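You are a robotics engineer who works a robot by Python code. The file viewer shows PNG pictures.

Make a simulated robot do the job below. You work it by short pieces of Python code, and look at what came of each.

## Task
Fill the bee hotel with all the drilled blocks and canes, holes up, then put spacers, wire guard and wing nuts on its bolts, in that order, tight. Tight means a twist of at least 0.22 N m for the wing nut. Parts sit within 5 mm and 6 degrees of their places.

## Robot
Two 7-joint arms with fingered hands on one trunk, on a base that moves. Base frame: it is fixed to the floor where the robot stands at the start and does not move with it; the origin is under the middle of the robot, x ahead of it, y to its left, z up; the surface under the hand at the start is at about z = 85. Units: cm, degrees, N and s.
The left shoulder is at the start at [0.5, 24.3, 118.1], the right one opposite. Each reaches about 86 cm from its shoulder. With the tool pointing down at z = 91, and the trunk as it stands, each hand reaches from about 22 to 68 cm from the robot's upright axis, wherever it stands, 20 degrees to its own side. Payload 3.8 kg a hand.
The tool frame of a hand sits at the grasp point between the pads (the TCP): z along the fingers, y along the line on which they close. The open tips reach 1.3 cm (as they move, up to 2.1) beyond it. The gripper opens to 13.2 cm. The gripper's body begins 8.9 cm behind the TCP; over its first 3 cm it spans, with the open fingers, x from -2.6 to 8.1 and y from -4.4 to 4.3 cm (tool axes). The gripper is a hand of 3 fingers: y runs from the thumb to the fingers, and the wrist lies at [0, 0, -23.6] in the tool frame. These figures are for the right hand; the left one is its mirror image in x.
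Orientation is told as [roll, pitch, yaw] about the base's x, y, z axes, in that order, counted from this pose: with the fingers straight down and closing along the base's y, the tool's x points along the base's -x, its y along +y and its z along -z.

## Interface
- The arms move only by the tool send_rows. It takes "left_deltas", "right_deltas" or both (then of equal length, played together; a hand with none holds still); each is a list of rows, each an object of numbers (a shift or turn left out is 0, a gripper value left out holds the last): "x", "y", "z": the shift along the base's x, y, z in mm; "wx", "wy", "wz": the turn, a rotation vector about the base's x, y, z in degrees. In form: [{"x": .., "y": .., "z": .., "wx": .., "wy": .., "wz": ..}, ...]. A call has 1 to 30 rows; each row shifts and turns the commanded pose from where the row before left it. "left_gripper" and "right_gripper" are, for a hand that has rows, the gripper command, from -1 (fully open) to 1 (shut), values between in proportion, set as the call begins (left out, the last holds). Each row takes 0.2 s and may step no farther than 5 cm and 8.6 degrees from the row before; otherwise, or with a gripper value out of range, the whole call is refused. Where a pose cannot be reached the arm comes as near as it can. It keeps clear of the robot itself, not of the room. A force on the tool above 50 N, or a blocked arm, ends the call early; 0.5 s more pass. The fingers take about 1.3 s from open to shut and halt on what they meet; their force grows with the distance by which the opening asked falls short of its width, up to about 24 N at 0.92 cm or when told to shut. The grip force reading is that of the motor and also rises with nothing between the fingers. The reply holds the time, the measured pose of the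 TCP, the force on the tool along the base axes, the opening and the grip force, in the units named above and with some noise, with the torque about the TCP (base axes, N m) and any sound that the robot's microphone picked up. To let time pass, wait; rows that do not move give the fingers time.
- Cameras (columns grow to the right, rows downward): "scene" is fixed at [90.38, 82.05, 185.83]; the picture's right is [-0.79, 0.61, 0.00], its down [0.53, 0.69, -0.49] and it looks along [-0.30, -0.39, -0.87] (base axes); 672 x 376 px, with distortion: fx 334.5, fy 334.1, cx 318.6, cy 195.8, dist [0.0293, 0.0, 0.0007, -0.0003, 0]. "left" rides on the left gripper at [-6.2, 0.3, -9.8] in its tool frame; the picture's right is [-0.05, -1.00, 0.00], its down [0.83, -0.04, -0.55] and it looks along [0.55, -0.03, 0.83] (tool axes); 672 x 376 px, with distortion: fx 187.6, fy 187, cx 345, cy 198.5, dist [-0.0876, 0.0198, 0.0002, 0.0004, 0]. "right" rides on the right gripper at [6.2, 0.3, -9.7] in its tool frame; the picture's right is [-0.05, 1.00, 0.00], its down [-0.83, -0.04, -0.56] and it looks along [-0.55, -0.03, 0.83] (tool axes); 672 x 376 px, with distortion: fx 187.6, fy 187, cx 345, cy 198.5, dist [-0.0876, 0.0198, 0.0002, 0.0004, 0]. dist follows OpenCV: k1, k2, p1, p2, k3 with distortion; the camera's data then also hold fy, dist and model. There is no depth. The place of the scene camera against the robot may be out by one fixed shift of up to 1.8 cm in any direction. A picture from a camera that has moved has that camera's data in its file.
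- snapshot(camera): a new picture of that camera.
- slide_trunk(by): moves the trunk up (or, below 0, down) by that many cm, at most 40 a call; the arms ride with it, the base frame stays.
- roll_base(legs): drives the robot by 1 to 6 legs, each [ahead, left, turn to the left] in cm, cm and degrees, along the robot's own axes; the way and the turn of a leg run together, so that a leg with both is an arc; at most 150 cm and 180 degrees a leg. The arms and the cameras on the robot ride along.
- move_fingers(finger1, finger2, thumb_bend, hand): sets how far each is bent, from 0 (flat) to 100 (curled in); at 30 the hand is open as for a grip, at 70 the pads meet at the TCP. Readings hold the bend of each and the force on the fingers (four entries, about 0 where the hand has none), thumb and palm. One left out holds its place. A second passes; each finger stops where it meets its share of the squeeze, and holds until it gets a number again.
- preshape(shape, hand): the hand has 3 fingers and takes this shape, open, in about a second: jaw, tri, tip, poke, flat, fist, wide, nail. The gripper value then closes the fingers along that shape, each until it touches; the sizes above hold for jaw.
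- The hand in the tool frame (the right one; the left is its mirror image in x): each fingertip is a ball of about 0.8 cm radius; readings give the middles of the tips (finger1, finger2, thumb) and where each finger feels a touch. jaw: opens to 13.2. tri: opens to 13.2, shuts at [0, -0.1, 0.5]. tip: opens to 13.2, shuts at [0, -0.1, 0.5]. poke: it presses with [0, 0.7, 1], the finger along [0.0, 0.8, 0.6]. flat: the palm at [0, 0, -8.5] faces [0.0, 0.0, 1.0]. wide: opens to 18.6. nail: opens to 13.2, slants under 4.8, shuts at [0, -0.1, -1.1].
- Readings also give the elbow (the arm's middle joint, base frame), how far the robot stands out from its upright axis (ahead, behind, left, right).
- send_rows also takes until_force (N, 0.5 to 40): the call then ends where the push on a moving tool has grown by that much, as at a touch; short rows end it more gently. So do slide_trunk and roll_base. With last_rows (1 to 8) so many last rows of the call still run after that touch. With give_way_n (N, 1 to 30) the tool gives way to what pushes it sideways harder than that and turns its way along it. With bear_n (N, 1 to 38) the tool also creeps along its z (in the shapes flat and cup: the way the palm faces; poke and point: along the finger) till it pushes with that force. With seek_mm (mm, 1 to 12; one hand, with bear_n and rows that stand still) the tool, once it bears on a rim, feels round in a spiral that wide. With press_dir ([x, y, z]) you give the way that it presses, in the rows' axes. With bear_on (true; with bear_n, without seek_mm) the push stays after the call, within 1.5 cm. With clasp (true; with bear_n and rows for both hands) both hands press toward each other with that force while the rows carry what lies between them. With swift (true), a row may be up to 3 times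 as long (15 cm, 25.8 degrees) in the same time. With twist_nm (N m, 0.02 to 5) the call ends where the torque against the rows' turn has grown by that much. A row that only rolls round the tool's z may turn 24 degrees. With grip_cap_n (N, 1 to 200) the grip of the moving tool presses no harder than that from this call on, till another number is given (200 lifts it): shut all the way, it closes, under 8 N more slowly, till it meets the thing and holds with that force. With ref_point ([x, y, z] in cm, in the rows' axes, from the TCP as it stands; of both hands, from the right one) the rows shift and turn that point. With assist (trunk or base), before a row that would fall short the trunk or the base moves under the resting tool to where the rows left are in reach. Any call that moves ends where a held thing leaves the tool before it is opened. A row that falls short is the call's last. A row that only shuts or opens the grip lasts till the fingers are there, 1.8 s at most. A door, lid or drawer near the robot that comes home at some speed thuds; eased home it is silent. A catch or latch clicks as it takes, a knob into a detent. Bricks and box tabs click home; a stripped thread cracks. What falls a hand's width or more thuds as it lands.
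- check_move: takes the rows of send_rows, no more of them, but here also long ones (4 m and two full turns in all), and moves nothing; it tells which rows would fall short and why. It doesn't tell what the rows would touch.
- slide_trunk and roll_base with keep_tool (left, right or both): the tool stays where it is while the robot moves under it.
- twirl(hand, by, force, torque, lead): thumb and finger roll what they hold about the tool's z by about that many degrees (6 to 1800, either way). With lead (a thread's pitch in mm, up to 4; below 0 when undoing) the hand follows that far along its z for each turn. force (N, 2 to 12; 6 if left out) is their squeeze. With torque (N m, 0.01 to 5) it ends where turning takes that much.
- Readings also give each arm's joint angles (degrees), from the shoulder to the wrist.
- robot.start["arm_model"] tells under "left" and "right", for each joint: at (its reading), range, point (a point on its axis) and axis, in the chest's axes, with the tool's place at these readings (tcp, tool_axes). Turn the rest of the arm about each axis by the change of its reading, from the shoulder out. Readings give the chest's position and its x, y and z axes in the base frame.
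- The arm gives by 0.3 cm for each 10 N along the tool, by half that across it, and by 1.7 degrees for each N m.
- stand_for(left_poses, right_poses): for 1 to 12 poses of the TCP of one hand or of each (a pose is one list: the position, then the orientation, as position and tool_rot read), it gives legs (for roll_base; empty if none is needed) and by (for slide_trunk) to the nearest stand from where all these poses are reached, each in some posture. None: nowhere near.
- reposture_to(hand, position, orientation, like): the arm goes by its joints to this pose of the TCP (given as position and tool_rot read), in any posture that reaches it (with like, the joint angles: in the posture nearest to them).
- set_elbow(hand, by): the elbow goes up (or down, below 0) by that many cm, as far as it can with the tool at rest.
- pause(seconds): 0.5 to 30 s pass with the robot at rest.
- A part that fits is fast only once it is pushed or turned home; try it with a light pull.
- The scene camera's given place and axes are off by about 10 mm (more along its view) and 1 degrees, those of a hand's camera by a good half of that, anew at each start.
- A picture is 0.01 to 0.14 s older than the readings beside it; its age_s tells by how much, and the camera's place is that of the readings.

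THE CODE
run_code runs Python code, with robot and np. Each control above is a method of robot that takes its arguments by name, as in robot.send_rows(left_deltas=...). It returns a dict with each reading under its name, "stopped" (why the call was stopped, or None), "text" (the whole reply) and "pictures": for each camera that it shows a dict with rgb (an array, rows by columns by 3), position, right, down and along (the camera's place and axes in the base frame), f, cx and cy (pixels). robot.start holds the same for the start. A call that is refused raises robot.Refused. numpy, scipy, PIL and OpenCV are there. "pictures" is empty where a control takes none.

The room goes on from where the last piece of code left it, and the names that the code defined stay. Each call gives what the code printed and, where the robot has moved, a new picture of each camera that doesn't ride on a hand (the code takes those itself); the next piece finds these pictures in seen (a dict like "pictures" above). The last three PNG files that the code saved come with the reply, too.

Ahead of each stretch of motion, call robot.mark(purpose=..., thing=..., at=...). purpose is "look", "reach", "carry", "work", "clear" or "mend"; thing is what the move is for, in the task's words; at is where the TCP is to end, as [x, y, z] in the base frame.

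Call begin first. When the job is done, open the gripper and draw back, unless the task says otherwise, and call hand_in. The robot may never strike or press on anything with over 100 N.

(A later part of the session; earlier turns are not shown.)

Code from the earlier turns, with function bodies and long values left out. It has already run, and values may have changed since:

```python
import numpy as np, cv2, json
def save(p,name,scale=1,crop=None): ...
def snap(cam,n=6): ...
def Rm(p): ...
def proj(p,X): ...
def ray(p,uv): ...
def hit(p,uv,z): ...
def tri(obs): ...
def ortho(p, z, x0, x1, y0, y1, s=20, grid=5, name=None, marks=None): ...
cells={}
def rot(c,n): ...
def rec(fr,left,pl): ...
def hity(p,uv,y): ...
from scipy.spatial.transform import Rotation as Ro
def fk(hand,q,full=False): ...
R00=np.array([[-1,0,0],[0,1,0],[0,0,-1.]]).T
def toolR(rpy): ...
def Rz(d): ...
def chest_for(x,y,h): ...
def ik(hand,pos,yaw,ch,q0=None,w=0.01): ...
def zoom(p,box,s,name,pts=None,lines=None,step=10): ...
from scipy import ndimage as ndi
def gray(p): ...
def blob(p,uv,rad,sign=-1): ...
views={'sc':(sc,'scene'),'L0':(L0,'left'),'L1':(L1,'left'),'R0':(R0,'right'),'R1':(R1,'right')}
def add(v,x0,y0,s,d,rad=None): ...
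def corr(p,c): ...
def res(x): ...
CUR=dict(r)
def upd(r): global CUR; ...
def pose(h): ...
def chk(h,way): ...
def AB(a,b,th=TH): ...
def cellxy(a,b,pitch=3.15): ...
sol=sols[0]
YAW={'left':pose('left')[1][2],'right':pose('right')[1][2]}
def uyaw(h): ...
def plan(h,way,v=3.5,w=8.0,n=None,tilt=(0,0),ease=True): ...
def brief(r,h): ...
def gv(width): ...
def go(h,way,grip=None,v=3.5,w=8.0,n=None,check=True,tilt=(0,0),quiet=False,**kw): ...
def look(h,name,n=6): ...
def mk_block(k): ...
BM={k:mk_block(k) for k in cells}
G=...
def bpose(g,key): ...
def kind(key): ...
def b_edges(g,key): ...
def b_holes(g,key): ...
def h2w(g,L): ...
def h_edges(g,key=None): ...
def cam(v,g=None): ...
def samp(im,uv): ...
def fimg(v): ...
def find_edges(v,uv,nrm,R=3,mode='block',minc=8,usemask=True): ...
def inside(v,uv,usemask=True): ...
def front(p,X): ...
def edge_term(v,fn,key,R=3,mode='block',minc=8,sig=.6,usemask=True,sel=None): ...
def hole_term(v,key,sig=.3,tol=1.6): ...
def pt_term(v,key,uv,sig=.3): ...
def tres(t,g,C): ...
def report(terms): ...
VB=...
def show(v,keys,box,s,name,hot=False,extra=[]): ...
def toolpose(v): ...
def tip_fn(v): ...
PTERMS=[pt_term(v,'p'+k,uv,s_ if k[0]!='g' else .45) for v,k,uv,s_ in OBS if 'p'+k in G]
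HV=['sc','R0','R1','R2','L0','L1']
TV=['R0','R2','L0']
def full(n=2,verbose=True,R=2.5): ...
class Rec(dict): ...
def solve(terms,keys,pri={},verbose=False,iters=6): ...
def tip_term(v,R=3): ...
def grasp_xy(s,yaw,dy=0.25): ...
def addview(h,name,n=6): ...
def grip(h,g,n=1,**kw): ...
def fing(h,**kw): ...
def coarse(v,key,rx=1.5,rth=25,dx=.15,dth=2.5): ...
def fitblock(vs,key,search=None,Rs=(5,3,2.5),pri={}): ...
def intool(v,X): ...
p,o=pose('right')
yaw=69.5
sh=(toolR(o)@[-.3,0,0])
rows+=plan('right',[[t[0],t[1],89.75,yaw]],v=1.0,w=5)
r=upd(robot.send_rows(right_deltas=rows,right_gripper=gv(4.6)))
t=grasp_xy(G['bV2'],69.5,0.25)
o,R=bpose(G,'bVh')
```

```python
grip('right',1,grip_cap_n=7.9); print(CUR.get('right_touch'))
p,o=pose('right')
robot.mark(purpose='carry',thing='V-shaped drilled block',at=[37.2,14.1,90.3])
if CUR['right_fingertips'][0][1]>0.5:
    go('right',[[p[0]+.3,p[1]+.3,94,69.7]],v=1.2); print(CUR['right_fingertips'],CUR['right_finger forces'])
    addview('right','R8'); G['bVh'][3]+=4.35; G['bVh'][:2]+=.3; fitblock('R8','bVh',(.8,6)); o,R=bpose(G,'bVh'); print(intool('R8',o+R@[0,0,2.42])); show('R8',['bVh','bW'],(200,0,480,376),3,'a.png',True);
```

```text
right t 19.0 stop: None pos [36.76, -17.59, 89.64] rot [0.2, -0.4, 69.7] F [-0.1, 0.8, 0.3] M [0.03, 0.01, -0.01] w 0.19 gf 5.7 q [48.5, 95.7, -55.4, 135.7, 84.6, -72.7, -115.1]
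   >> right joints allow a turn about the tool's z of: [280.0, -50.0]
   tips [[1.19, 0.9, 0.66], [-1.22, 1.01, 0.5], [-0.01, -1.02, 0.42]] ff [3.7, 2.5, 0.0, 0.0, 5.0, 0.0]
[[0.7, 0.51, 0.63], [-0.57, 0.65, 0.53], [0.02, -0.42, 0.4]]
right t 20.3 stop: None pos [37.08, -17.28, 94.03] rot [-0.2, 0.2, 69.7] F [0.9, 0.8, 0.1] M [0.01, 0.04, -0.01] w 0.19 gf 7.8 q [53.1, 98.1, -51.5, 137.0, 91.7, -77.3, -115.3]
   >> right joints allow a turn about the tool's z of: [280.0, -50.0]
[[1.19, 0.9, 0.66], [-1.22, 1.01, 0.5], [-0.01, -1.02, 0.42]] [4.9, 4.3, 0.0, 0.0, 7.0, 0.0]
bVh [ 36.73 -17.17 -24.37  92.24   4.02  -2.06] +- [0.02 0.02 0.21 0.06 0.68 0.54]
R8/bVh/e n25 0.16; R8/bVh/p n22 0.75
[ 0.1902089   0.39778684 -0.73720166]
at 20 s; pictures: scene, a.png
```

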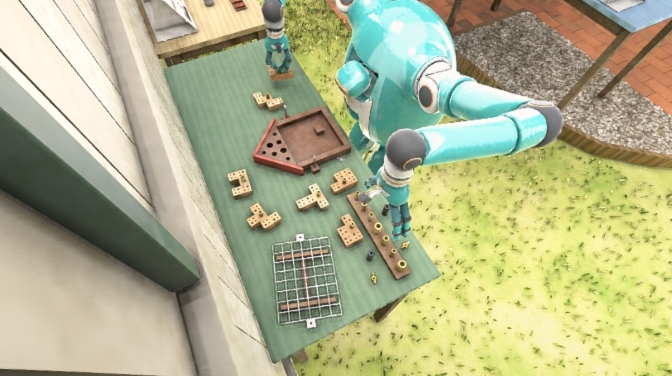

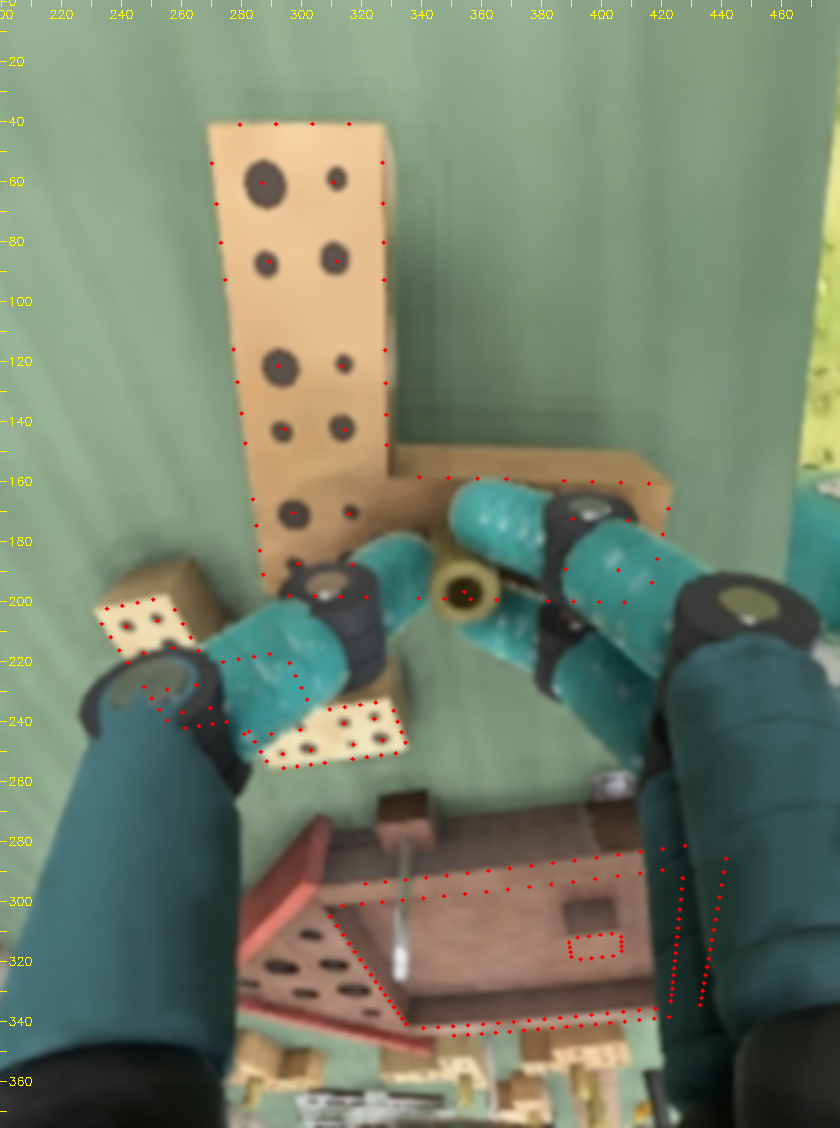

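```python
JIT={k:np.zeros((16,2)) for k in cells}
def b_holes(g,key):
    k=kind(key); Hh=BM[k][1]; L=Hh[:,:2]*g['pitch'][0]+Hh[:,2:]*g['hoff'][0]+JIT[k]; o,R=bpose(g,key)
    return o+np.vstack([np.hstack([L,np.zeros((len(L),1))]),[0,0,g['stubh'][0]]])@R.T
def hole_term(v,key,sig=.3,tol=1.6):
    p=cam(v); X=b_holes(G,key); uv=proj(p,X); ok=inside(v,uv)&front(p,X); m=uv.copy(); g_=gray(views[v][0]); scs=np.zeros(len(X))
    for i in np.where(ok)[0]:
        sc_=min(np.linalg.norm(proj(p,X[i]+d)-uv[i]) for d in ([1,0,0],[0,1,0],[.7,.7,0],[.7,-.7,0])); scs[i]=sc_
        rad=max(1.6,sc_*.58); m[i]=blob(views[v][0],uv[i],rad)
        ring=m[i]+rad*np.stack([np.cos(np.arange(8)*np.pi/4),np.sin(np.arange(8)*np.pi/4)],1)
        rv=ndi.map_coordinates(g_,[ring[:,1],ring[:,0]],order=1); cv_=ndi.map_coordinates(g_,[[m[i,1]],[m[i,0]]],order=1)[0]
        if np.linalg.norm(m[i]-uv[i])>tol or rv.min()-cv_<12: ok[i]=False
    return dict(v=v,fn=lambda g:b_holes(g,key)[ok],m=m[ok],n=None,sig=sig,key=key,ok=ok,scs=scs[ok])
def learn_holes(pairs):
    k=kind(pairs[0][1]); num=np.zeros((17,2)); den=np.zeros(17)
    for v,key in pairs:
        t=hole_term(v,key,.5,3); o,R=bpose(G,key); X=b_holes(G,key)[t['ok']]
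        d=(hit(cam(v),t['m'],o[2])-X)@R; w=t['scs']**2
        num[t['ok']]+=d[:,:2]*w[:,None]; den[t['ok']]+=w
    JIT[k]=JIT[k]+(num/(den[:,None]+8))[:16]
    return JIT[k]
G['bV4']=G['bV2'].copy(); G['bV2']=np.array([35.69,-17.53,-20.2])
VB['R6']=['bV4','bW']; HV.append('R6')
print(learn_holes([('R0','bV0'),('R2','bV'),('R3','bV'),('R5','bV2'),('R6','bV4')]).round(2).T)
G['thick']=np.array([2.6])
def b_bottom(g,key):
    X,Tg,N=b_edges(g,key); return X-[0,0,g['thick'][0]],Tg,N
tt=[]
for v,key in [('R2','bV'),('R2','bW'),('R1','bW'),('R1','bP2'),('R0','bV0'),('R3','bW'),('R1','bT')]:
    X,Tg,N=b_edges(G,key); c=cam(v)['position']; sel=((c-X)*N).sum(1)>4
    tt.append(edge_term(v,b_bottom,key,3,'any',6,sel=sel))
solve(tt,['thick'],verbose=True); report(tt)
G['zf']=np.array([86.0])
def h_floor(g,key=None):
    X,Tg,N=h_edges(g); X=X.copy(); X[:,2]=g['zf'][0]; return X,Tg,N
tt=[]
for v in ['R2','R3','R5','R1','L1','L0']:
    X,Tg,N=h_edges(G); c=cam(v)['position']; sel=(((c-X)*N).sum(1)>8)&((np.arange(len(X))<64)|(np.arange(len(X))>=112))
    tt.append(edge_term(v,h_floor,'hot',3,'any',4,sel=sel))
solve(tt,['zf'],verbose=True); report(tt)
fitblock('R7','bVh',None) if False else None
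fitblock('R8','bVh',None)
```

```text
[[-0.06  0.   -0.05  0.05 -0.06  0.05 -0.04  0.06 -0.06  0.04 -0.05  0.06 -0.05  0.03 -0.12  0.02]
 [ 0.   -0.02  0.08  0.07 -0.04 -0.02  0.06  0.08 -0.05 -0.04  0.04  0.06 -0.04 -0.03  0.08  0.07]]
thick [2.92] +- [0.02]
R2/bV/e n13 1.06; R2/bW/e n13 0.71; R1/bW/e n18 1.12; R1/bP2/e n8 0.38; R0/bV0/e n23 0.93; R3/bW/e n6 0.53; R1/bT/e n21 0.72
zf [86.24] +- [0.01]
R2/hot/e n35 0.18; R3/hot/e n46 0.25; R5/hot/e n35 0.30; R1/hot/e n42 0.47; L1/hot/e n39 0.21; L0/hot/e n19 0.26
bVh [ 36.75 -17.16 -24.54  92.2    3.65  -1.81] +- [0.02 0.01 0.19 0.06 0.63 0.54]
R8/bVh/e n25 0.12; R8/bVh/p n22 0.08
at 20 s; pictures: none, as the robot has not moved
```

```python
G['thick']=np.array([2.8])
def inhand(v,key):
    P_,T=toolpose(v); o,R=bpose(G,key); return T.T@(o-P_),T.T@R
def place_pose(k,ztop,da=0,db=0,dth=0):
    (a,b),n=sol[k]; p=G['pitch'][0]
    return h2w(G,[(a-2.5)*p+da,(b-2.5)*p+db,ztop]),Rz(G['hot'][2]+90*n+dth)
def tool_for(ih,o,R,yaw_near):
    T=R@ih[1].T; P_=o-T@ih[0]; M=T@R00.T
    yaw=np.degrees(np.arctan2(M[1,0]-M[0,1],M[0,0]+M[1,1])); yaw+=360*np.round((yaw_near-yaw)/360)
    tl=np.degrees(Ro.from_matrix(T@toolR([0,0,yaw]).T).as_rotvec())
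    return [*P_,yaw],(tl[0],tl[1])
IH=inhand('R8','bVh'); w_,tl=tool_for(IH,*place_pose('V',92.2),170); print(np.round(w_,2),np.round(tl,2))
robot.mark(purpose='carry',thing='V-shaped drilled block',at=[w_[0],w_[1],90.8])
go('right',[[41.5,-11,100.5,90],[43.5,1,101,125],[39,11,99,162],w_],tilt=tl)
print(CUR['right_fingertips'],CUR['right_finger forces'])
def sethand(v,key,ih):
    P_,T=toolpose(v); o=P_+T@ih[0]; R=T@ih[1]
    yaw=np.degrees(np.arctan2(R[1,0]-R[0,1],R[0,0]+R[1,1])); tl=np.degrees(Ro.from_matrix(R@Rz(yaw).T).as_rotvec())
    G[key]=np.array([o[0],o[1],yaw,o[2],tl[0],tl[1]])
addview('right','R9'); sethand('R9','bVh',IH); fitblock('R9','bVh',(.6,5)); show('R9',['bVh'],(100,0,600,376),3,'a.png',True);
```

```text
[ 36.89  14.49  93.91 173.48] [-0.82 -4.28]
NOT MOVED: right hand would fall short: row 15, 16 (row 15: the arm would meet the robot's body; short by 1.1 cm and 2.0 degrees; the last pose is in reach with the trunk moved by -5.0 cm; with assist the robot looks for a place from which the rows are in reach)
right fingertips at the last pose, as now bent (base frame): [[38.0, 13.4, 93.4], [35.6, 13.7, 93.3], [37.0, 15.4, 93.5]]
Traceback (most recent call last):
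  File "code30", line 15, in <module>
    go('right',[[41.5,-11,100.5,90],[43.5,1,101,125],[39,11,99,162],w_],tilt=tl)
    ~~^^^^^^^^^^^^^^^^^^^^^^^^^^^^^^^^^^^^^^^^^^^^^^^^^^^^^^^^^^^^^^^^^^^^^^^^^^
  File "code14", line 37, in go
    print('NOT MOVED:',c['text'][:500]); raise RuntimeError('reach')
                                         ^^^^^^^^^^^^^^^^^^^^^^^^^^^
RuntimeError: reach
at 20 s; pictures: scene
```

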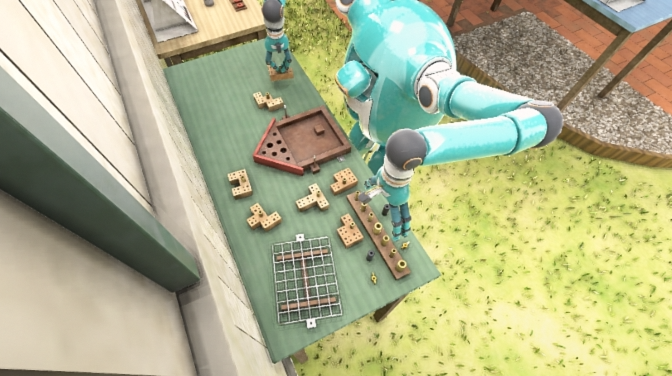

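```python
def chk2(h,way,tilt=(0,0),v=3.5):
    rows=plan(h,way,v,8,None,tilt); c=robot.check_move(**{h+'_deltas':rows[:30]}); print(len(rows),c['text'].split('\n')[0][:330])
for d in (1.5,2.5,3.5):
    s_=np.r_[AB(d,0),0,0]
    chk2('right',[np.array(x)+s_ for x in [[41.5,-11,100.5,90],[43.5,1,101,125],[39,11,99,162],w_,np.array(w_)-[0,0,3.2,0]]],tl)
```

```text
17 right hand would fall short: row 17 (row 17: the arm would meet the robot's body; short by 1.4 cm and 0.0 degrees; the last pose is in reach with the trunk moved by -5.0 cm; with assist the robot looks for a place from which the rows are in reach)
17 every row is in reach
17 every row is in reach
at 20 s; pictures: scene
```

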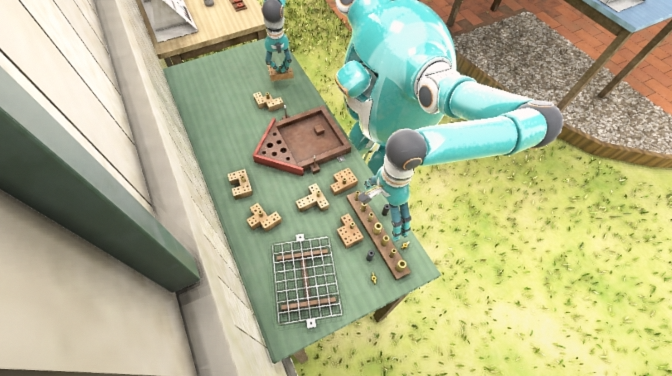

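```python
r=upd(robot.roll_base(legs=[[-4,0,0]])); brief(r,'right'); print(r['robot x, y, heading'])
go('right',[[39.5,-9,100.5,92],[42,2,101,127],[38.5,11,99,162],w_],tilt=tl)
print(CUR['right_fingertips'],CUR['right_finger forces'])
def sethand(v,key,ih):
    P_,T=toolpose(v); o=P_+T@ih[0]; R=T@ih[1]
    yaw=np.degrees(np.arctan2(R[1,0]-R[0,1],R[0,0]+R[1,1])); tl=np.degrees(Ro.from_matrix(R@Rz(yaw).T).as_rotvec())
    G[key]=np.array([o[0],o[1],yaw,o[2],tl[0],tl[1]])
addview('right','R9'); sethand('R9','bVh',IH); print(G['bVh']); fitblock('R9','bVh',(.6,5)); show('R9',['bVh'],(100,0,600,376),3,'a.png',True);
```

```text
right t 21.7 stop: None pos [33.19, -16.62, 94.0] rot [-0.1, 0.2, 69.7] F [0.2, 0.4, -1.6] M [0.02, 0.03, 0.0] w 0.19 gf 8.0 q [53.0, 98.1, -51.5, 137.0, 91.6, -77.2, -115.2]
[10.82, 21.2, -10.5]
right t 25.3 stop: None pos [36.7, 14.8, 93.85] rot [0.3, 4.1, 173.5] F [-1.1, 0.0, 0.0] M [-0.01, 0.01, 0.0] w 0.17 gf 8.2 q [85.1, 33.0, -70.3, 130.2, 80.6, -96.0, -160.9]
   >> right joints allow a turn about the tool's z of: [150.0, -10.0]
[[1.19, 0.9, 0.66], [-1.23, 0.78, 0.51], [-0.01, -1.02, 0.42]] [5.5, 5.2, 0.1, 0.0, 6.5, 0.0]
[36.61189651 14.23396766 79.27366419 92.15862502  0.00723831  0.17179992]
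bVh [36.57 14.23 74.24 92.24  0.85  2.06] +- [0.01 0.02 0.16 0.05 0.47 0.56]
R9/bVh/e n31 0.21; R9/bVh/p n22 0.16
at 25 s; pictures: scene, a.png
```

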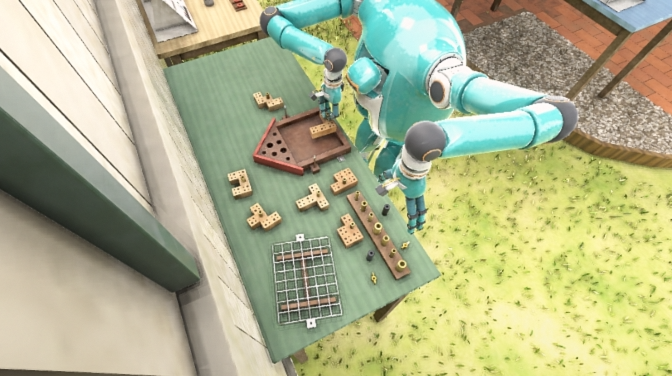

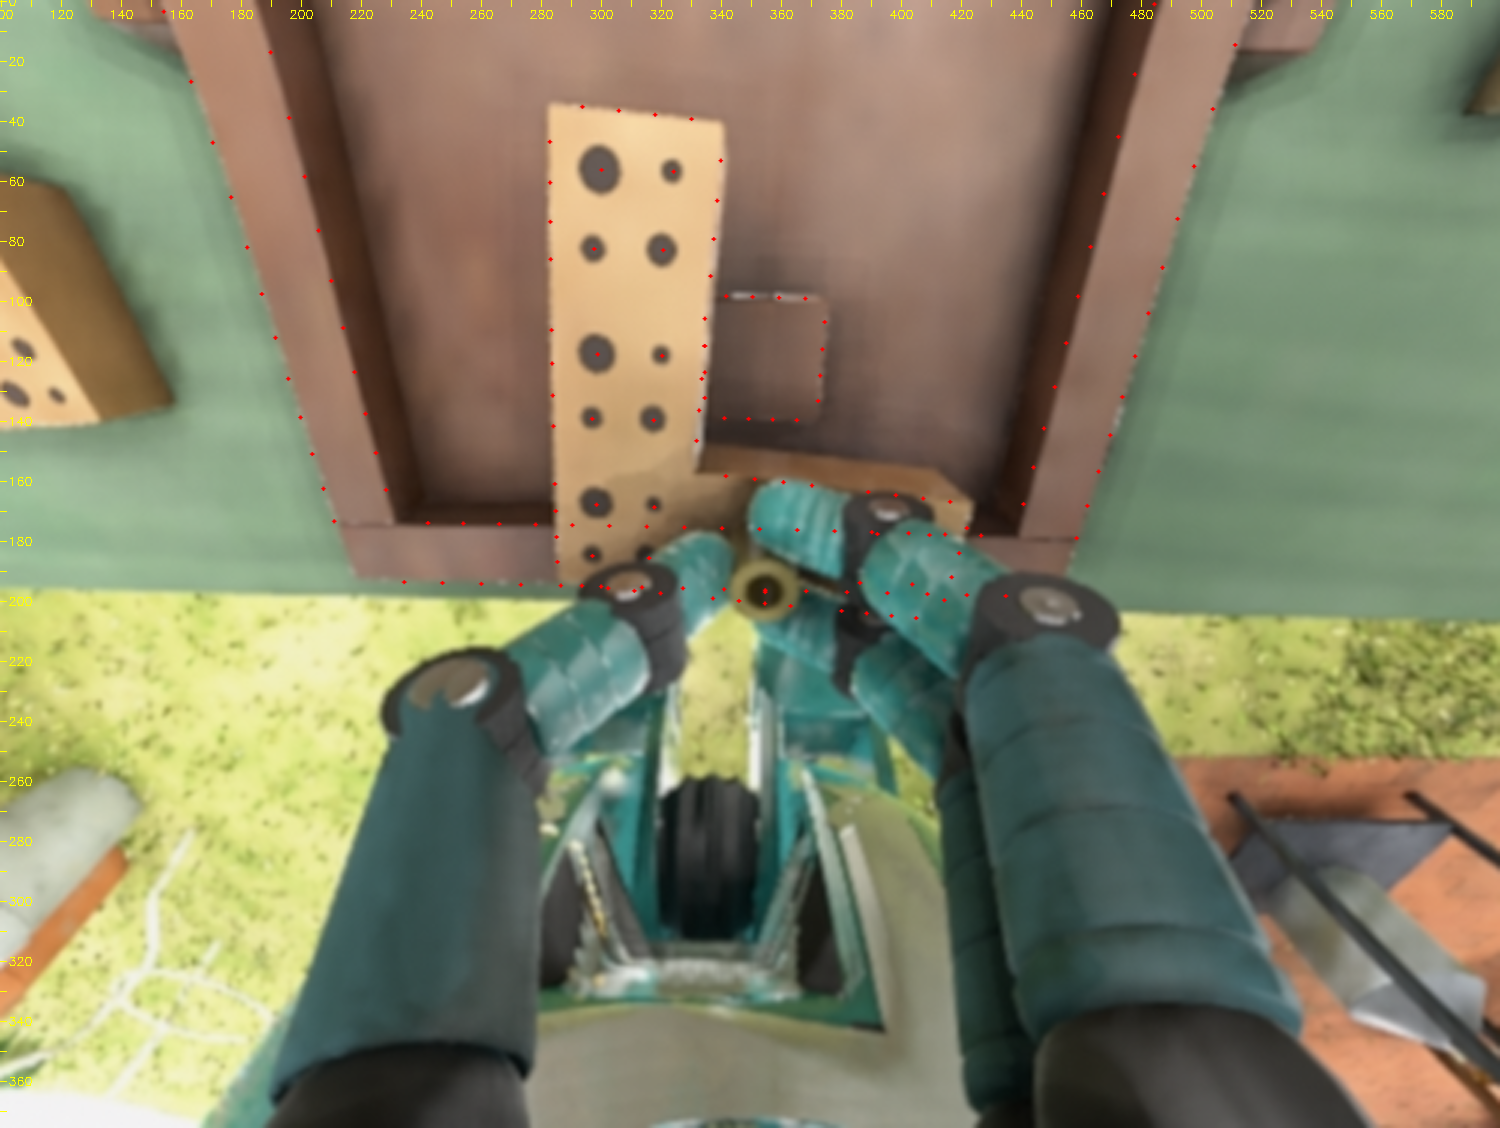

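```python
def block_mask(v,keys,grow=3):
    m=np.zeros((376,672),np.uint8); p=cam(v); P=G['pitch'][0]
    for key in keys:
        o,R=bpose(G,key)
        for a,b in cells[kind(key)]:
            X=o+np.array([[a*P+i*P/2,b*P+j*P/2,z] for i in(-1,1) for j in(-1,1) for z in(0,-2.8)])@R.T
            if front(p,X).all(): cv2.fillConvexPoly(m,cv2.convexHull(np.round(proj(p,X)).astype(np.int32)),1)
    return ndi.binary_dilation(m,iterations=grow)
def unmasked(v,X,m):
    ii=np.clip(np.nan_to_num(np.round(proj(cam(v),X))).astype(int),0,[671,375]); return ~m[ii[:,1],ii[:,0]]
OCC={}
def hot_term(v,R=2.5):
    sel=unmasked(v,h_edges(G)[0],block_mask(v,OCC[v])) if OCC.get(v) else None
    return edge_term(v,h_edges,'hot',R,'any',6,.7,sel=sel)
def blk_terms(v,key,R,sig=.4):
    oc=[k for k in OCC.get(v,[]) if k!=key and k.endswith('h')]; sel=None
    if oc: sel=unmasked(v,b_edges(G,key)[0],block_mask(v,oc))
    if key.endswith('p'): return [hole_term(v,key,sig,min(R,2))]
    return [edge_term(v,b_edges,key,R,sel=sel),hole_term(v,key,sig,R)]
def full(n=2,verbose=True,R=2.5):
    for it in range(n):
        terms=[t for v,ks in VB.items() for k in ks for t in blk_terms(v,k,R,.5)]
        terms+=[hot_term(v,R) for v in HV]+[tip_term(v,R+1.5) for v in TV]+PTERMS
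        used={t['key'] for t in terms}|{'v'+t['v'] for t in terms}
        keys=[k for k in G if k in used or k in ('pitch','inset','zb','stubh','inn','wall','zr','tipr','fix','left','right','scene','eb')]
        solve(terms,keys,verbose=verbose if it==n-1 else False)
    return terms
for k in cells:
    if k!='V': JIT[k]=BM[k][1][:,2:]*0.04
OCC['R9']=['bVh']; HV.append('R9')
terms=full(2,verbose=['zb','hot','inn','right','left','zr','pitch','inset','eb','vR9','fix'])
def fitblock(vs,key,search=None,Rs=(5,3,2),pri={}):
    if isinstance(vs,str): vs=[vs]
    if search: coarse(vs[0],key,*search)
    for R in Rs:
        terms=[t for v in vs for t in blk_terms(v,key,R)]
        solve(terms,[key],pri,verbose=(R==Rs[-1]))
    report(terms)
fitblock('R9','bVh')
def rel(key):
    k=kind(key); o,R=bpose(G,key); o2,R2=place_pose(k,o[2]); Rh=Rz(G['hot'][2])
    rv=np.degrees(Ro.from_matrix(R@R2.T).as_rotvec()); print(key,'off a,b:',(Rh.T@(o-o2))[:2].round(2),'ztop %.2f'%o[2],'tilt/yaw',(Rh.T@rv).round(1))
rel('bVh')
```

```text
pitch [3.2] +- [0.]
inset [0.06] +- [0.01]
zb [87.8] +- [0.12]
hot [ 45.12  14.19 -10.69] +- [0.04 0.03 0.09]
inn [9.64] +- [0.01]
zr [88.4] +- [0.12]
fix [ 1.56 88.39] +- [0.01 0.12]
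left [ 0.06 -0.54  0.17  0.26  0.79  0.07] +- [0.12 0.1  0.09 0.08 0.1  0.12]
right [ 0.33  0.37  0.34 -0.08  0.03 -0.08] +- [0.05 0.06 0.07 0.04 0.07 0.11]
eb [0.25 0.23 0.16] +- [0.06 0.05 0.04]
vR9 [ 0.03  0.05  0.01 -0.04 -0.    0.02] +- [0.09 0.09 0.08 0.06 0.05 0.04]
bVh [36.58 14.29 74.3  92.18  0.66  1.96] +- [0.01 0.01 0.14 0.05 0.39 0.51]
R9/bVh/e n28 0.19; R9/bVh/p n22 0.13
bVh off a,b: [-0.41  0.12] ztop 92.18 tilt/yaw [ 0.2  2.1 -5. ]
at 25 s; pictures: none, as the robot has not moved
```

```python
def tool_now(h):
    p,o=pose(h); return p,toolR(o)
def move_block(h,key,o2,R2,n=3,extra=None,**kw):
    # rigid correction from the seen block pose to (o2,R2), as deltas on the commanded pose
    o,R=bpose(G,key); dR=R2@R.T; p,T=tool_now(h); p2=o2+dR@(p-o); rv=np.degrees(Ro.from_matrix(dR).as_rotvec())
    d=(p2-p)*10; rows=[dict(x=d[0]/n,y=d[1]/n,z=d[2]/n,wx=rv[0]/n,wy=rv[1]/n,wz=rv[2]/n) for i in range(n)]+(extra or [])
    c=robot.check_move(**{h+'_deltas':rows})
    if 'every row is in reach' not in c['text']: print('NOT MOVED',c['text'][:400]); raise RuntimeError
    r=upd(robot.send_rows(**{h+'_deltas':rows},**kw)); YAW[h]+=rv[2]; brief(r,h); return r
def measure(h,name,key,prev,search=(.5,4),box=(150,0,550,300),s=3.5,placed=()):
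    ih=inhand(prev,key); addview(h,name); sethand(name,key,ih); OCC[name]=[key]+list(placed)
    fitblock(name,key,search,Rs=(4,2.5))
    for R in (3,2):
        solve([hot_term(name,R)],['v'+name],verbose=(R==2))
    sethand_keep=G[key].copy(); fitblock(name,key,None,Rs=(2.5,2)); rel(key)
    show(name,[key]+list(placed),box,s,'a.png',True)
move_block('right','bVh',*place_pose('V',91.5,0,.12))
measure('right','R10','bVh','R9')
```

```text
right t 26.4 stop: None pos [37.01, 14.58, 93.13] rot [0.8, 6.5, 178.5] F [0.4, -0.4, -0.5] M [0.01, 0.03, 0.01] w 0.17 gf 7.8 q [85.1, 33.0, -72.2, 131.1, 77.2, -95.4, -164.9]
   >> right joints allow a turn about the tool's z of: [160.0, -10.0]
bVh [37.25 14.17 79.07 91.32 -0.13 -0.31] +- [0.01 0.01 0.13 0.04 0.39 0.45]
R10/bVh/e n30 0.33; R10/bVh/p n26 0.09
vR10 [ 0.08  0.05  0.04  0.01  0.11 -0.05] +- [0.09 0.08 0.08 0.03 0.03 0.02]
bVh [37.16 14.18 79.09 91.43 -0.11 -0.2 ] +- [0.01 0.01 0.13 0.04 0.39 0.45]
R10/bVh/e n30 0.32; R10/bVh/p n26 0.09
bVh off a,b: [0.18 0.11] ztop 91.43 tilt/yaw [-0.1 -0.2 -0.2]
at 26 s; pictures: scene, a.png
```

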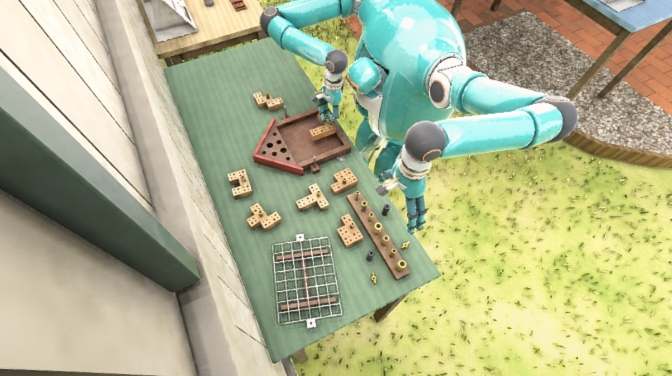

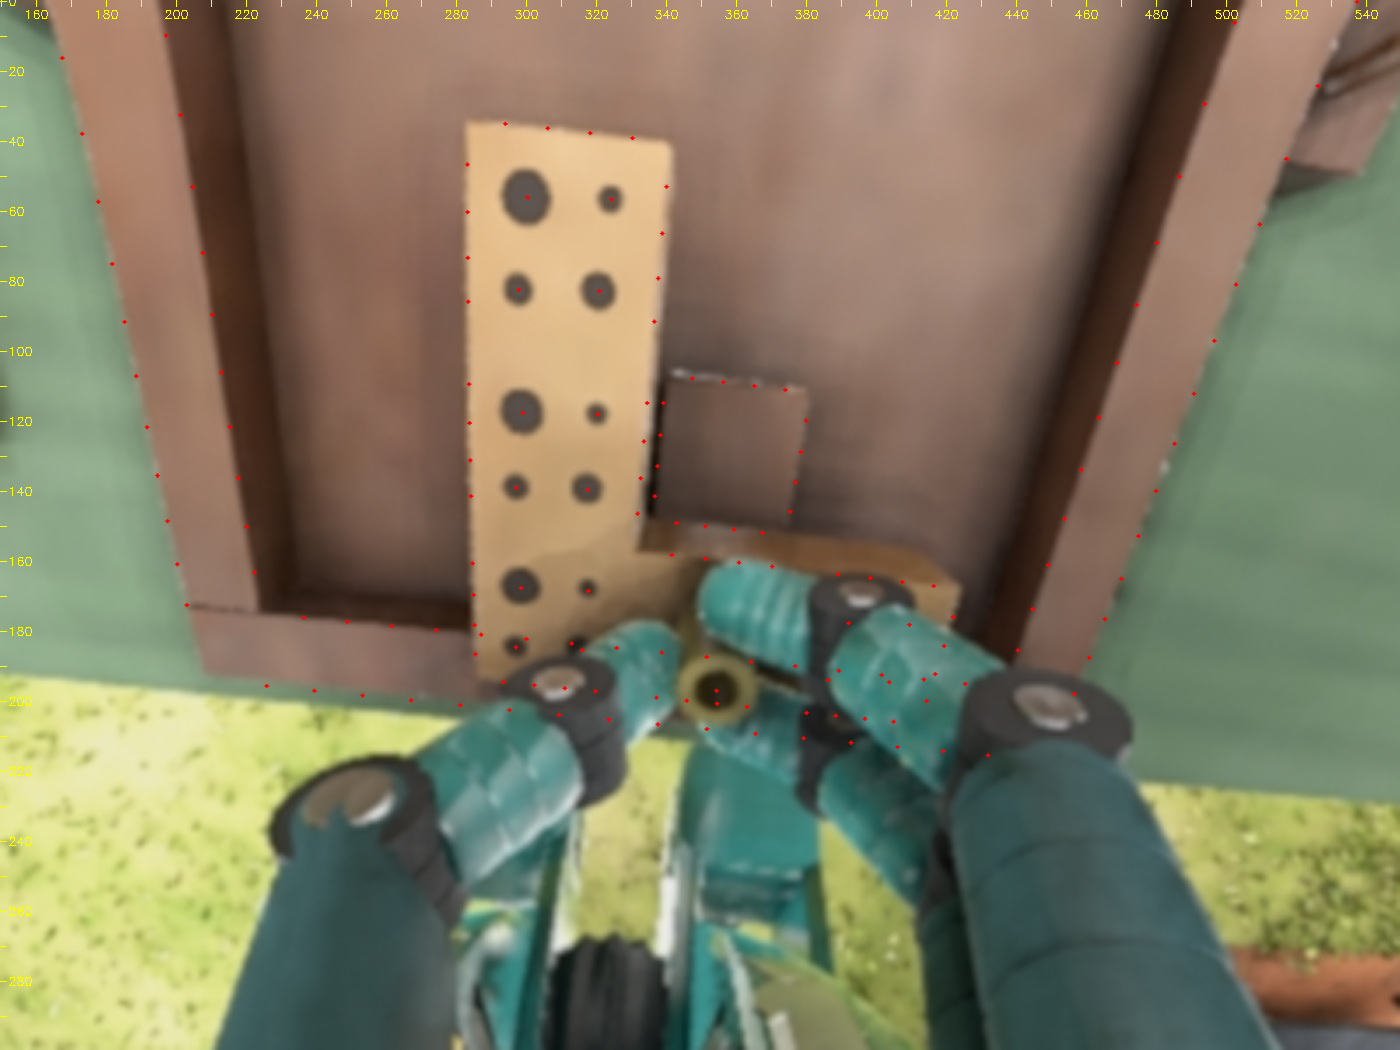

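```python
def vec(d,rv=(0,0,0)): return dict(x=float(d[0]*10),y=float(d[1]*10),z=float(d[2]*10),wx=float(rv[0]),wy=float(rv[1]),wz=float(rv[2]))
def abz(a,b,z): return np.r_[AB(a,b,G['hot'][2]),z]
def send(h,rows,g=None,**kw):
    a={h+'_deltas':rows}
    if g is not None: a[h+'_gripper']=g
    r=upd(robot.send_rows(**a,**kw)); YAW[h]+=sum(x.get('wz',0) for x in rows) if not r['stopped'] else 0; brief(r,h); return r
rows=[vec(abz(-.16,0,0),(0,0,.2)),vec(abz(0,0,-.15))]+[vec(abz(0,0,-.3))]*2+[vec(abz(0,-.025,-.45))]*4
send('right',rows,until_force=2.5)
measure('right','R11','bVh','R10')
```

```text
right t 28.8 stop: stopped in row 8 (right hand): the force on the tool changed by as much as was asked; the commanded pose now lies on the row's line, as far along as the tool got pos [36.98, 14.42, 90.87] rot [0.8, 6.4, 178.5] F [-0.2, 0.0, 1.0] M [0.0, 0.02, 0.02] w 0.17 gf 8.0 q [82.9, 32.7, -75.2, 130.8, 73.3, -94.0, -165.2]
   >> right joints allow a turn about the tool's z of: [340.0, -10.0]
   >> stopped in row 8 (right hand): the force on the tool changed by as much as was asked; the commanded pose now lies on the row's line, as far along as the tool got
bVh [37.   14.1  78.81 89.01  0.25  0.07] +- [0.01 0.01 0.13 0.04 0.39 0.47]
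R11/bVh/e n31 0.25; R11/bVh/p n24 0.11
vR11 [ 0.01  0.01 -0.04  0.04  0.02 -0.01] +- [0.08 0.08 0.08 0.03 0.02 0.02]
bVh [36.98 14.06 78.76 89.02  0.24 -0.01] +- [0.01 0.01 0.13 0.04 0.39 0.47]
R11/bVh/e n30 0.25; R11/bVh/p n24 0.12
bVh off a,b: [ 0.02 -0.03] ztop 89.02 tilt/yaw [ 0.2  0.  -0.5]
at 29 s; pictures: scene, a.png
```

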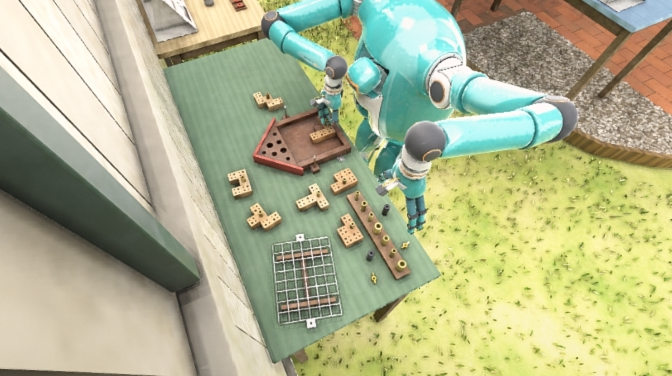

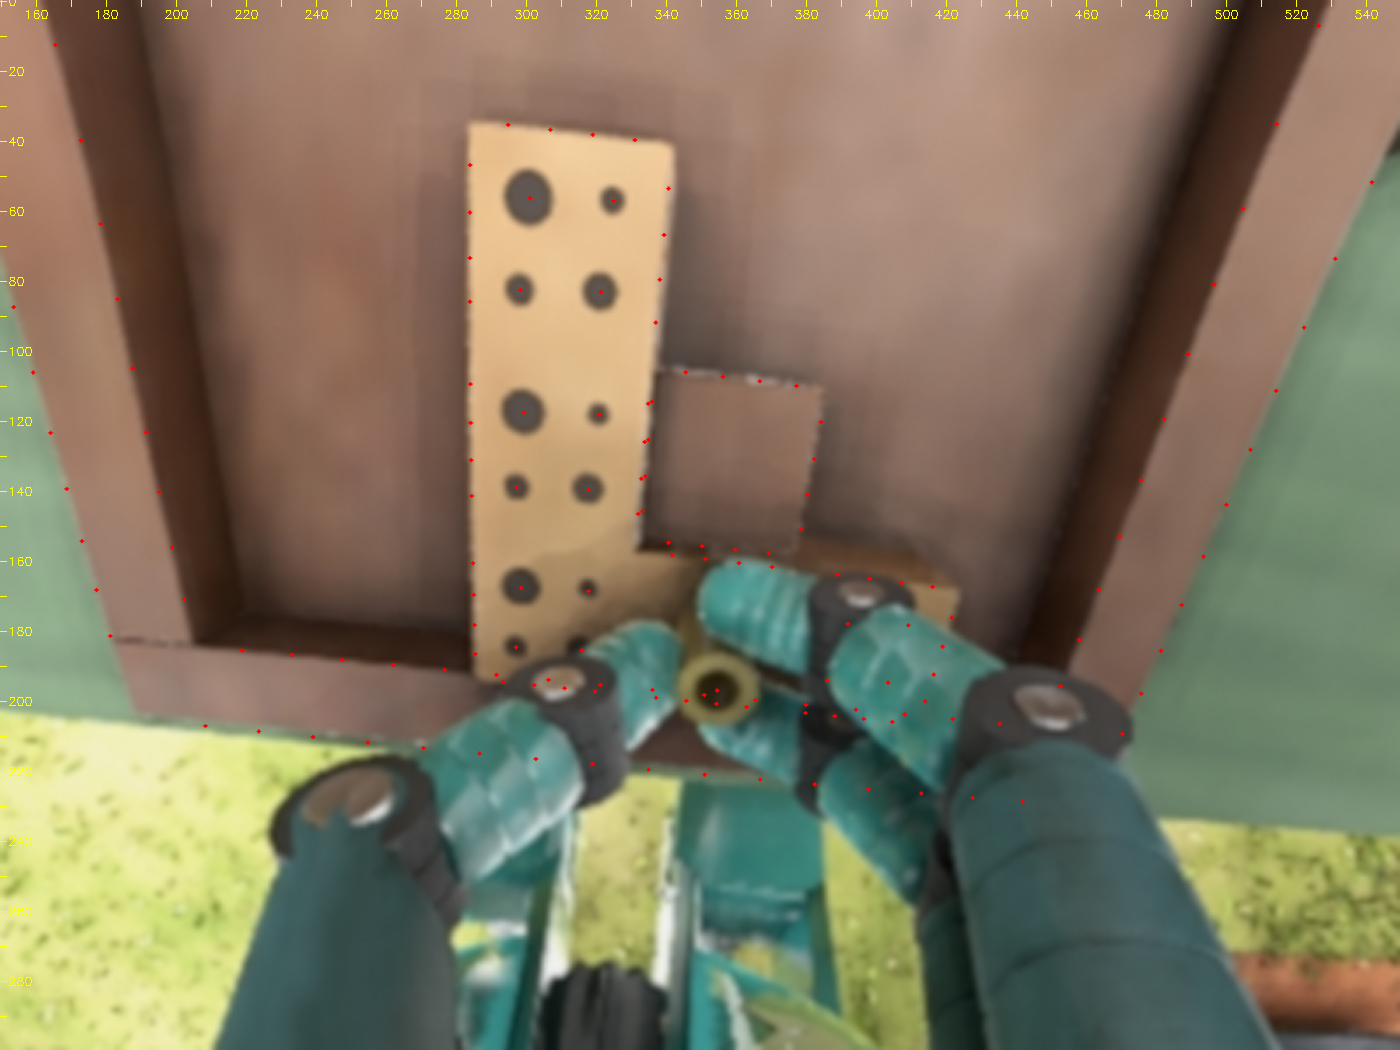

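```python
def setplaced(k,key=None):
    q=G[key or 'b'+k+'h']; G['b'+k+'p']=np.array([q[0],q[1],q[2],89.0,0,0])
setplaced('V')
def release_go(h,way,width=3.6,up=3.0,wait=2,thing=None,**kw):
    p,o=pose(h); y=uyaw(h); T=toolR(o)
    robot.mark(purpose='clear',thing=thing or 'drilled block',at=[p[0],p[1],p[2]+up])
    rows=[{}]*wait+plan(h,[[p[0],p[1],p[2]+up,y]]+list(way),**kw)
    return rows
def run(h,rows,yaw,g=None,**kw):
    if len(rows)<=30:
        c=robot.check_move(**{h+'_deltas':rows})
        if 'every row is in reach' not in c['text']: print('NOT MOVED',c['text'][:400]); raise RuntimeError
    for i in range(0,len(rows),30):
        a={h+'_deltas':rows[i:i+30]}
        if g is not None: a[h+'_gripper']=g
        r=upd(robot.send_rows(**a,**kw))
        if r['stopped']: break
    YAW[h]=yaw; brief(r,h); return r
# test the later W carry first (nothing moves)
t=grasp_xy(G['bW'],60); o,R=place_pose('W',89)
chk('right',[[40,8,99,150],[46,-8,99,90],[t[0],t[1],94,60],[t[0],t[1],89.7,60],[t[0],t[1],97,60],[43,0,101,15],[o[0],o[1],94,-30],[o[0],o[1],90.8,-30]])
```

```text
every row is in reach
at 29 s; pictures: scene
```

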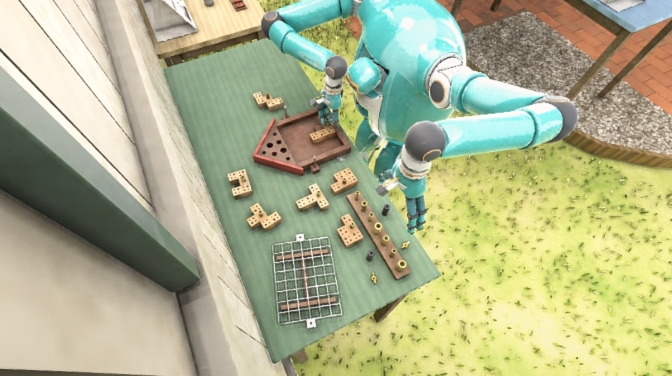

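```python
def clear(h,thing,width=3.6,up=4.0,wait=2):
    p,o=pose(h); robot.mark(purpose='clear',thing=thing,at=[p[0],p[1],p[2]+up])
    rows=[{}]*wait+[vec([0,0,up*f]) for f in (.2,.35,.45)]
    return send(h,rows,gv(width))
clear('right','V-shaped drilled block')
t=grasp_xy(G['bW'],60)
robot.mark(purpose='reach',thing='W-shaped drilled block',at=[t[0],t[1],89.7])
go('right',[[41,7,98.5,150],[46,-6,98.5,95],[t[0],t[1],93.2,60]])
addview('right','R12'); print(G['bW']); G['bW2']=G['bW'].copy(); fitblock('R12','bW2',(1,6)); print(intool('R12',[*G['bW2'][:2],90.22])); show('R12',['bW2','bVp'],(150,0,550,376),3,'a.png',True);
```

```text
right t 30.9 stop: None pos [36.85, 14.43, 94.66] rot [0.7, 6.5, 178.5] F [-0.2, 0.0, 0.6] M [0.02, 0.0, 0.02] w 3.71 gf 0.0 q [86.8, 33.7, -70.5, 131.8, 80.1, -96.0, -164.4]
   >> right joints allow a turn about the tool's z of: [160.0, -10.0]
right t 34.6 stop: None pos [47.51, -12.17, 93.22] rot [0.1, -0.3, 60.2] F [-0.8, -0.6, 0.3] M [0.02, 0.03, -0.02] w 3.71 gf 0.0 q [69.1, 70.5, -59.1, 111.4, 87.4, -88.7, -105.4]
   >> right joints allow a turn about the tool's z of: [280.0, -60.0]
[ 47.04702399 -12.00811632 -10.72763772]
bW2 [ 46.96 -12.1  -10.61] +- [0.01 0.01 0.17]
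R12/bW2/e n33 0.14; R12/bW2/p n24 0.30
[0.11466651 0.36541511 2.99615076]
at 35 s; pictures: scene, a.png
```

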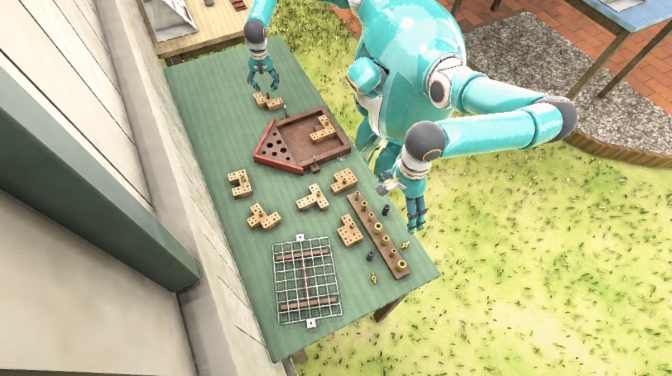

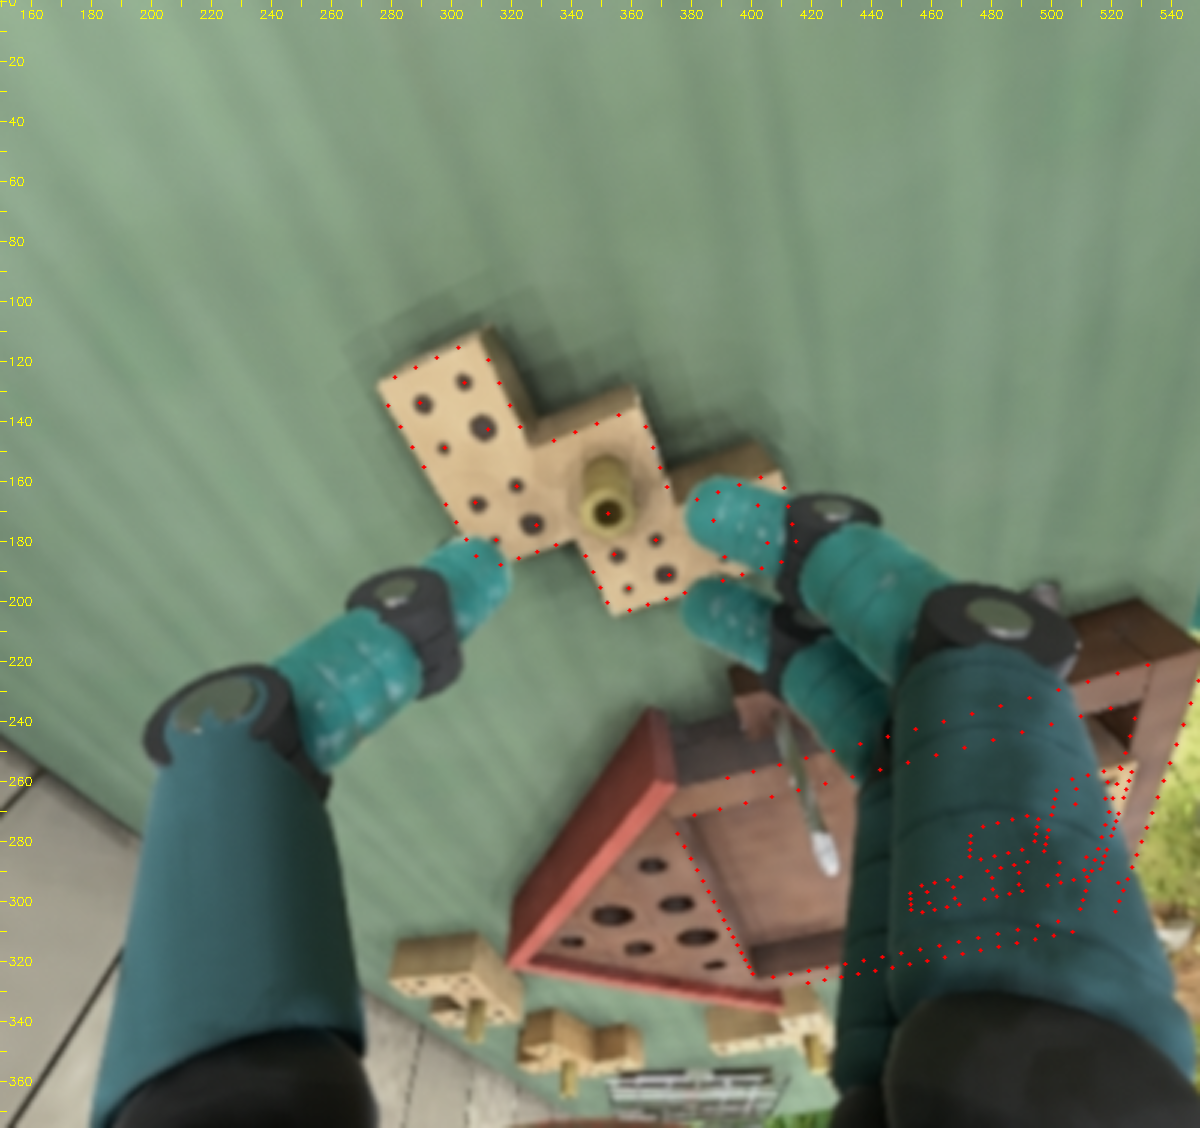

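```python
cnt=[12]
def nv(h):
    cnt[0]+=1; return h[0].upper()+str(cnt[0])
def descend_on(h,v,key,want=(.08,.33),zt=89.7):
    p,T=tool_now(h); s=intool(v,[*G[key][:2],90.22]); d=T@np.array([s[0]-want[0],s[1]-want[1],0]); d[2]=zt-p[2]
    f=np.array([.3,.35,.25,.1]); g=np.array([.5,.5,0,0])
    send(h,[vec([d[0]*b,d[1]*b,d[2]*a]) for a,b in zip(f,g)],gv(3.0))
    v2=nv(h); addview(h,v2); fitblock(v2,key,(.6,3)); print('stub in tool',intool(v2,[*G[key][:2],90.22]).round(2))
    learn_holes([(v,key),(v2,key)]); return v2
def pinch_lift(h,key,thing,at,up=4.3):
    k=kind(key); grip(h,gv(.15),grip_cap_n=7.9)
    if not (CUR[h+'_finger forces'][4]>2 and CUR[h+'_fingertips'][0][1]>.5): raise RuntimeError('grip?')
    robot.mark(purpose='carry',thing=thing,at=at)
    send(h,[{},{}]+[vec([0,0,up*f]) for f in (.12,.22,.3,.36)],1); print(CUR[h+'_fingertips'],CUR[h+'_finger forces'])
    v=nv(h); addview(h,v); kh='b'+k+'h'; G[kh]=np.array([*G[key][:3],87.8+up,0,0]); OCC[v]=[kh]; fitblock(v,kh,(.8,8)); print('in hand',inhand(v,kh)[0].round(2))
    show(v,[kh],(150,0,550,300),3,'a.png',True); return v
v=descend_on('right','R12','bW2')
vh=pinch_lift('right','bW2','W-shaped drilled block',[39.5,10.3,90.8])
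```

```text
right t 35.7 stop: None pos [47.25, -11.97, 89.79] rot [0.1, -0.3, 60.5] F [0.1, 0.8, 0.0] M [-0.01, 0.01, 0.01] w 3.06 gf 0.1 q [65.9, 69.1, -60.8, 110.8, 83.5, -85.6, -105.6]
   >> right joints allow a turn about the tool's z of: [280.0, -60.0]
bW2 [ 47.03 -11.97 -10.6 ] +- [0.01 0.01 0.16]
R13/bW2/e n28 0.17; R13/bW2/p n14 0.28
stub in tool [ 0.06  0.27 -0.57]
right t 37.4 stop: None pos [47.26, -11.99, 89.81] rot [0.1, -0.3, 60.5] F [0.0, -0.4, 0.0] M [0.0, 0.0, 0.03] w 0.51 gf 5.5 q [65.9, 69.1, -60.8, 110.8, 83.5, -85.6, -105.6]
   >> right joints allow a turn about the tool's z of: [280.0, -60.0]
   tips [[1.19, 0.69, 0.43], [-1.21, 1.15, 0.5], [-0.03, -1.1, 0.38]] ff [2.2, 2.4, 0.0, 0.0, 3.3, 0.0]
right t 39.1 stop: None pos [47.37, -12.19, 94.01] rot [0.0, -0.3, 60.4] F [0.2, 0.3, -0.8] M [0.01, 0.0, -0.01] w 0.42 gf 7.4 q [70.7, 71.5, -59.6, 111.9, 88.6, -88.8, -105.4]
   >> right joints allow a turn about the tool's z of: [270.0, -60.0]
[[1.18, 0.68, 0.44], [-1.2, 1.06, 0.52], [-0.01, -1.03, 0.24]] [3.8, 4.4, 0.0, 0.0, 5.8, 0.0]
bWh [ 47.02 -11.95 -12.03  92.29  -3.56   0.96] +- [0.04 0.02 0.51 0.14 1.03 1.76]
R14/bWh/e n14 0.12; R14/bWh/p n12 0.09
in hand [0.01 0.31 1.84]
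at 39 s; pictures: scene, a.png
```

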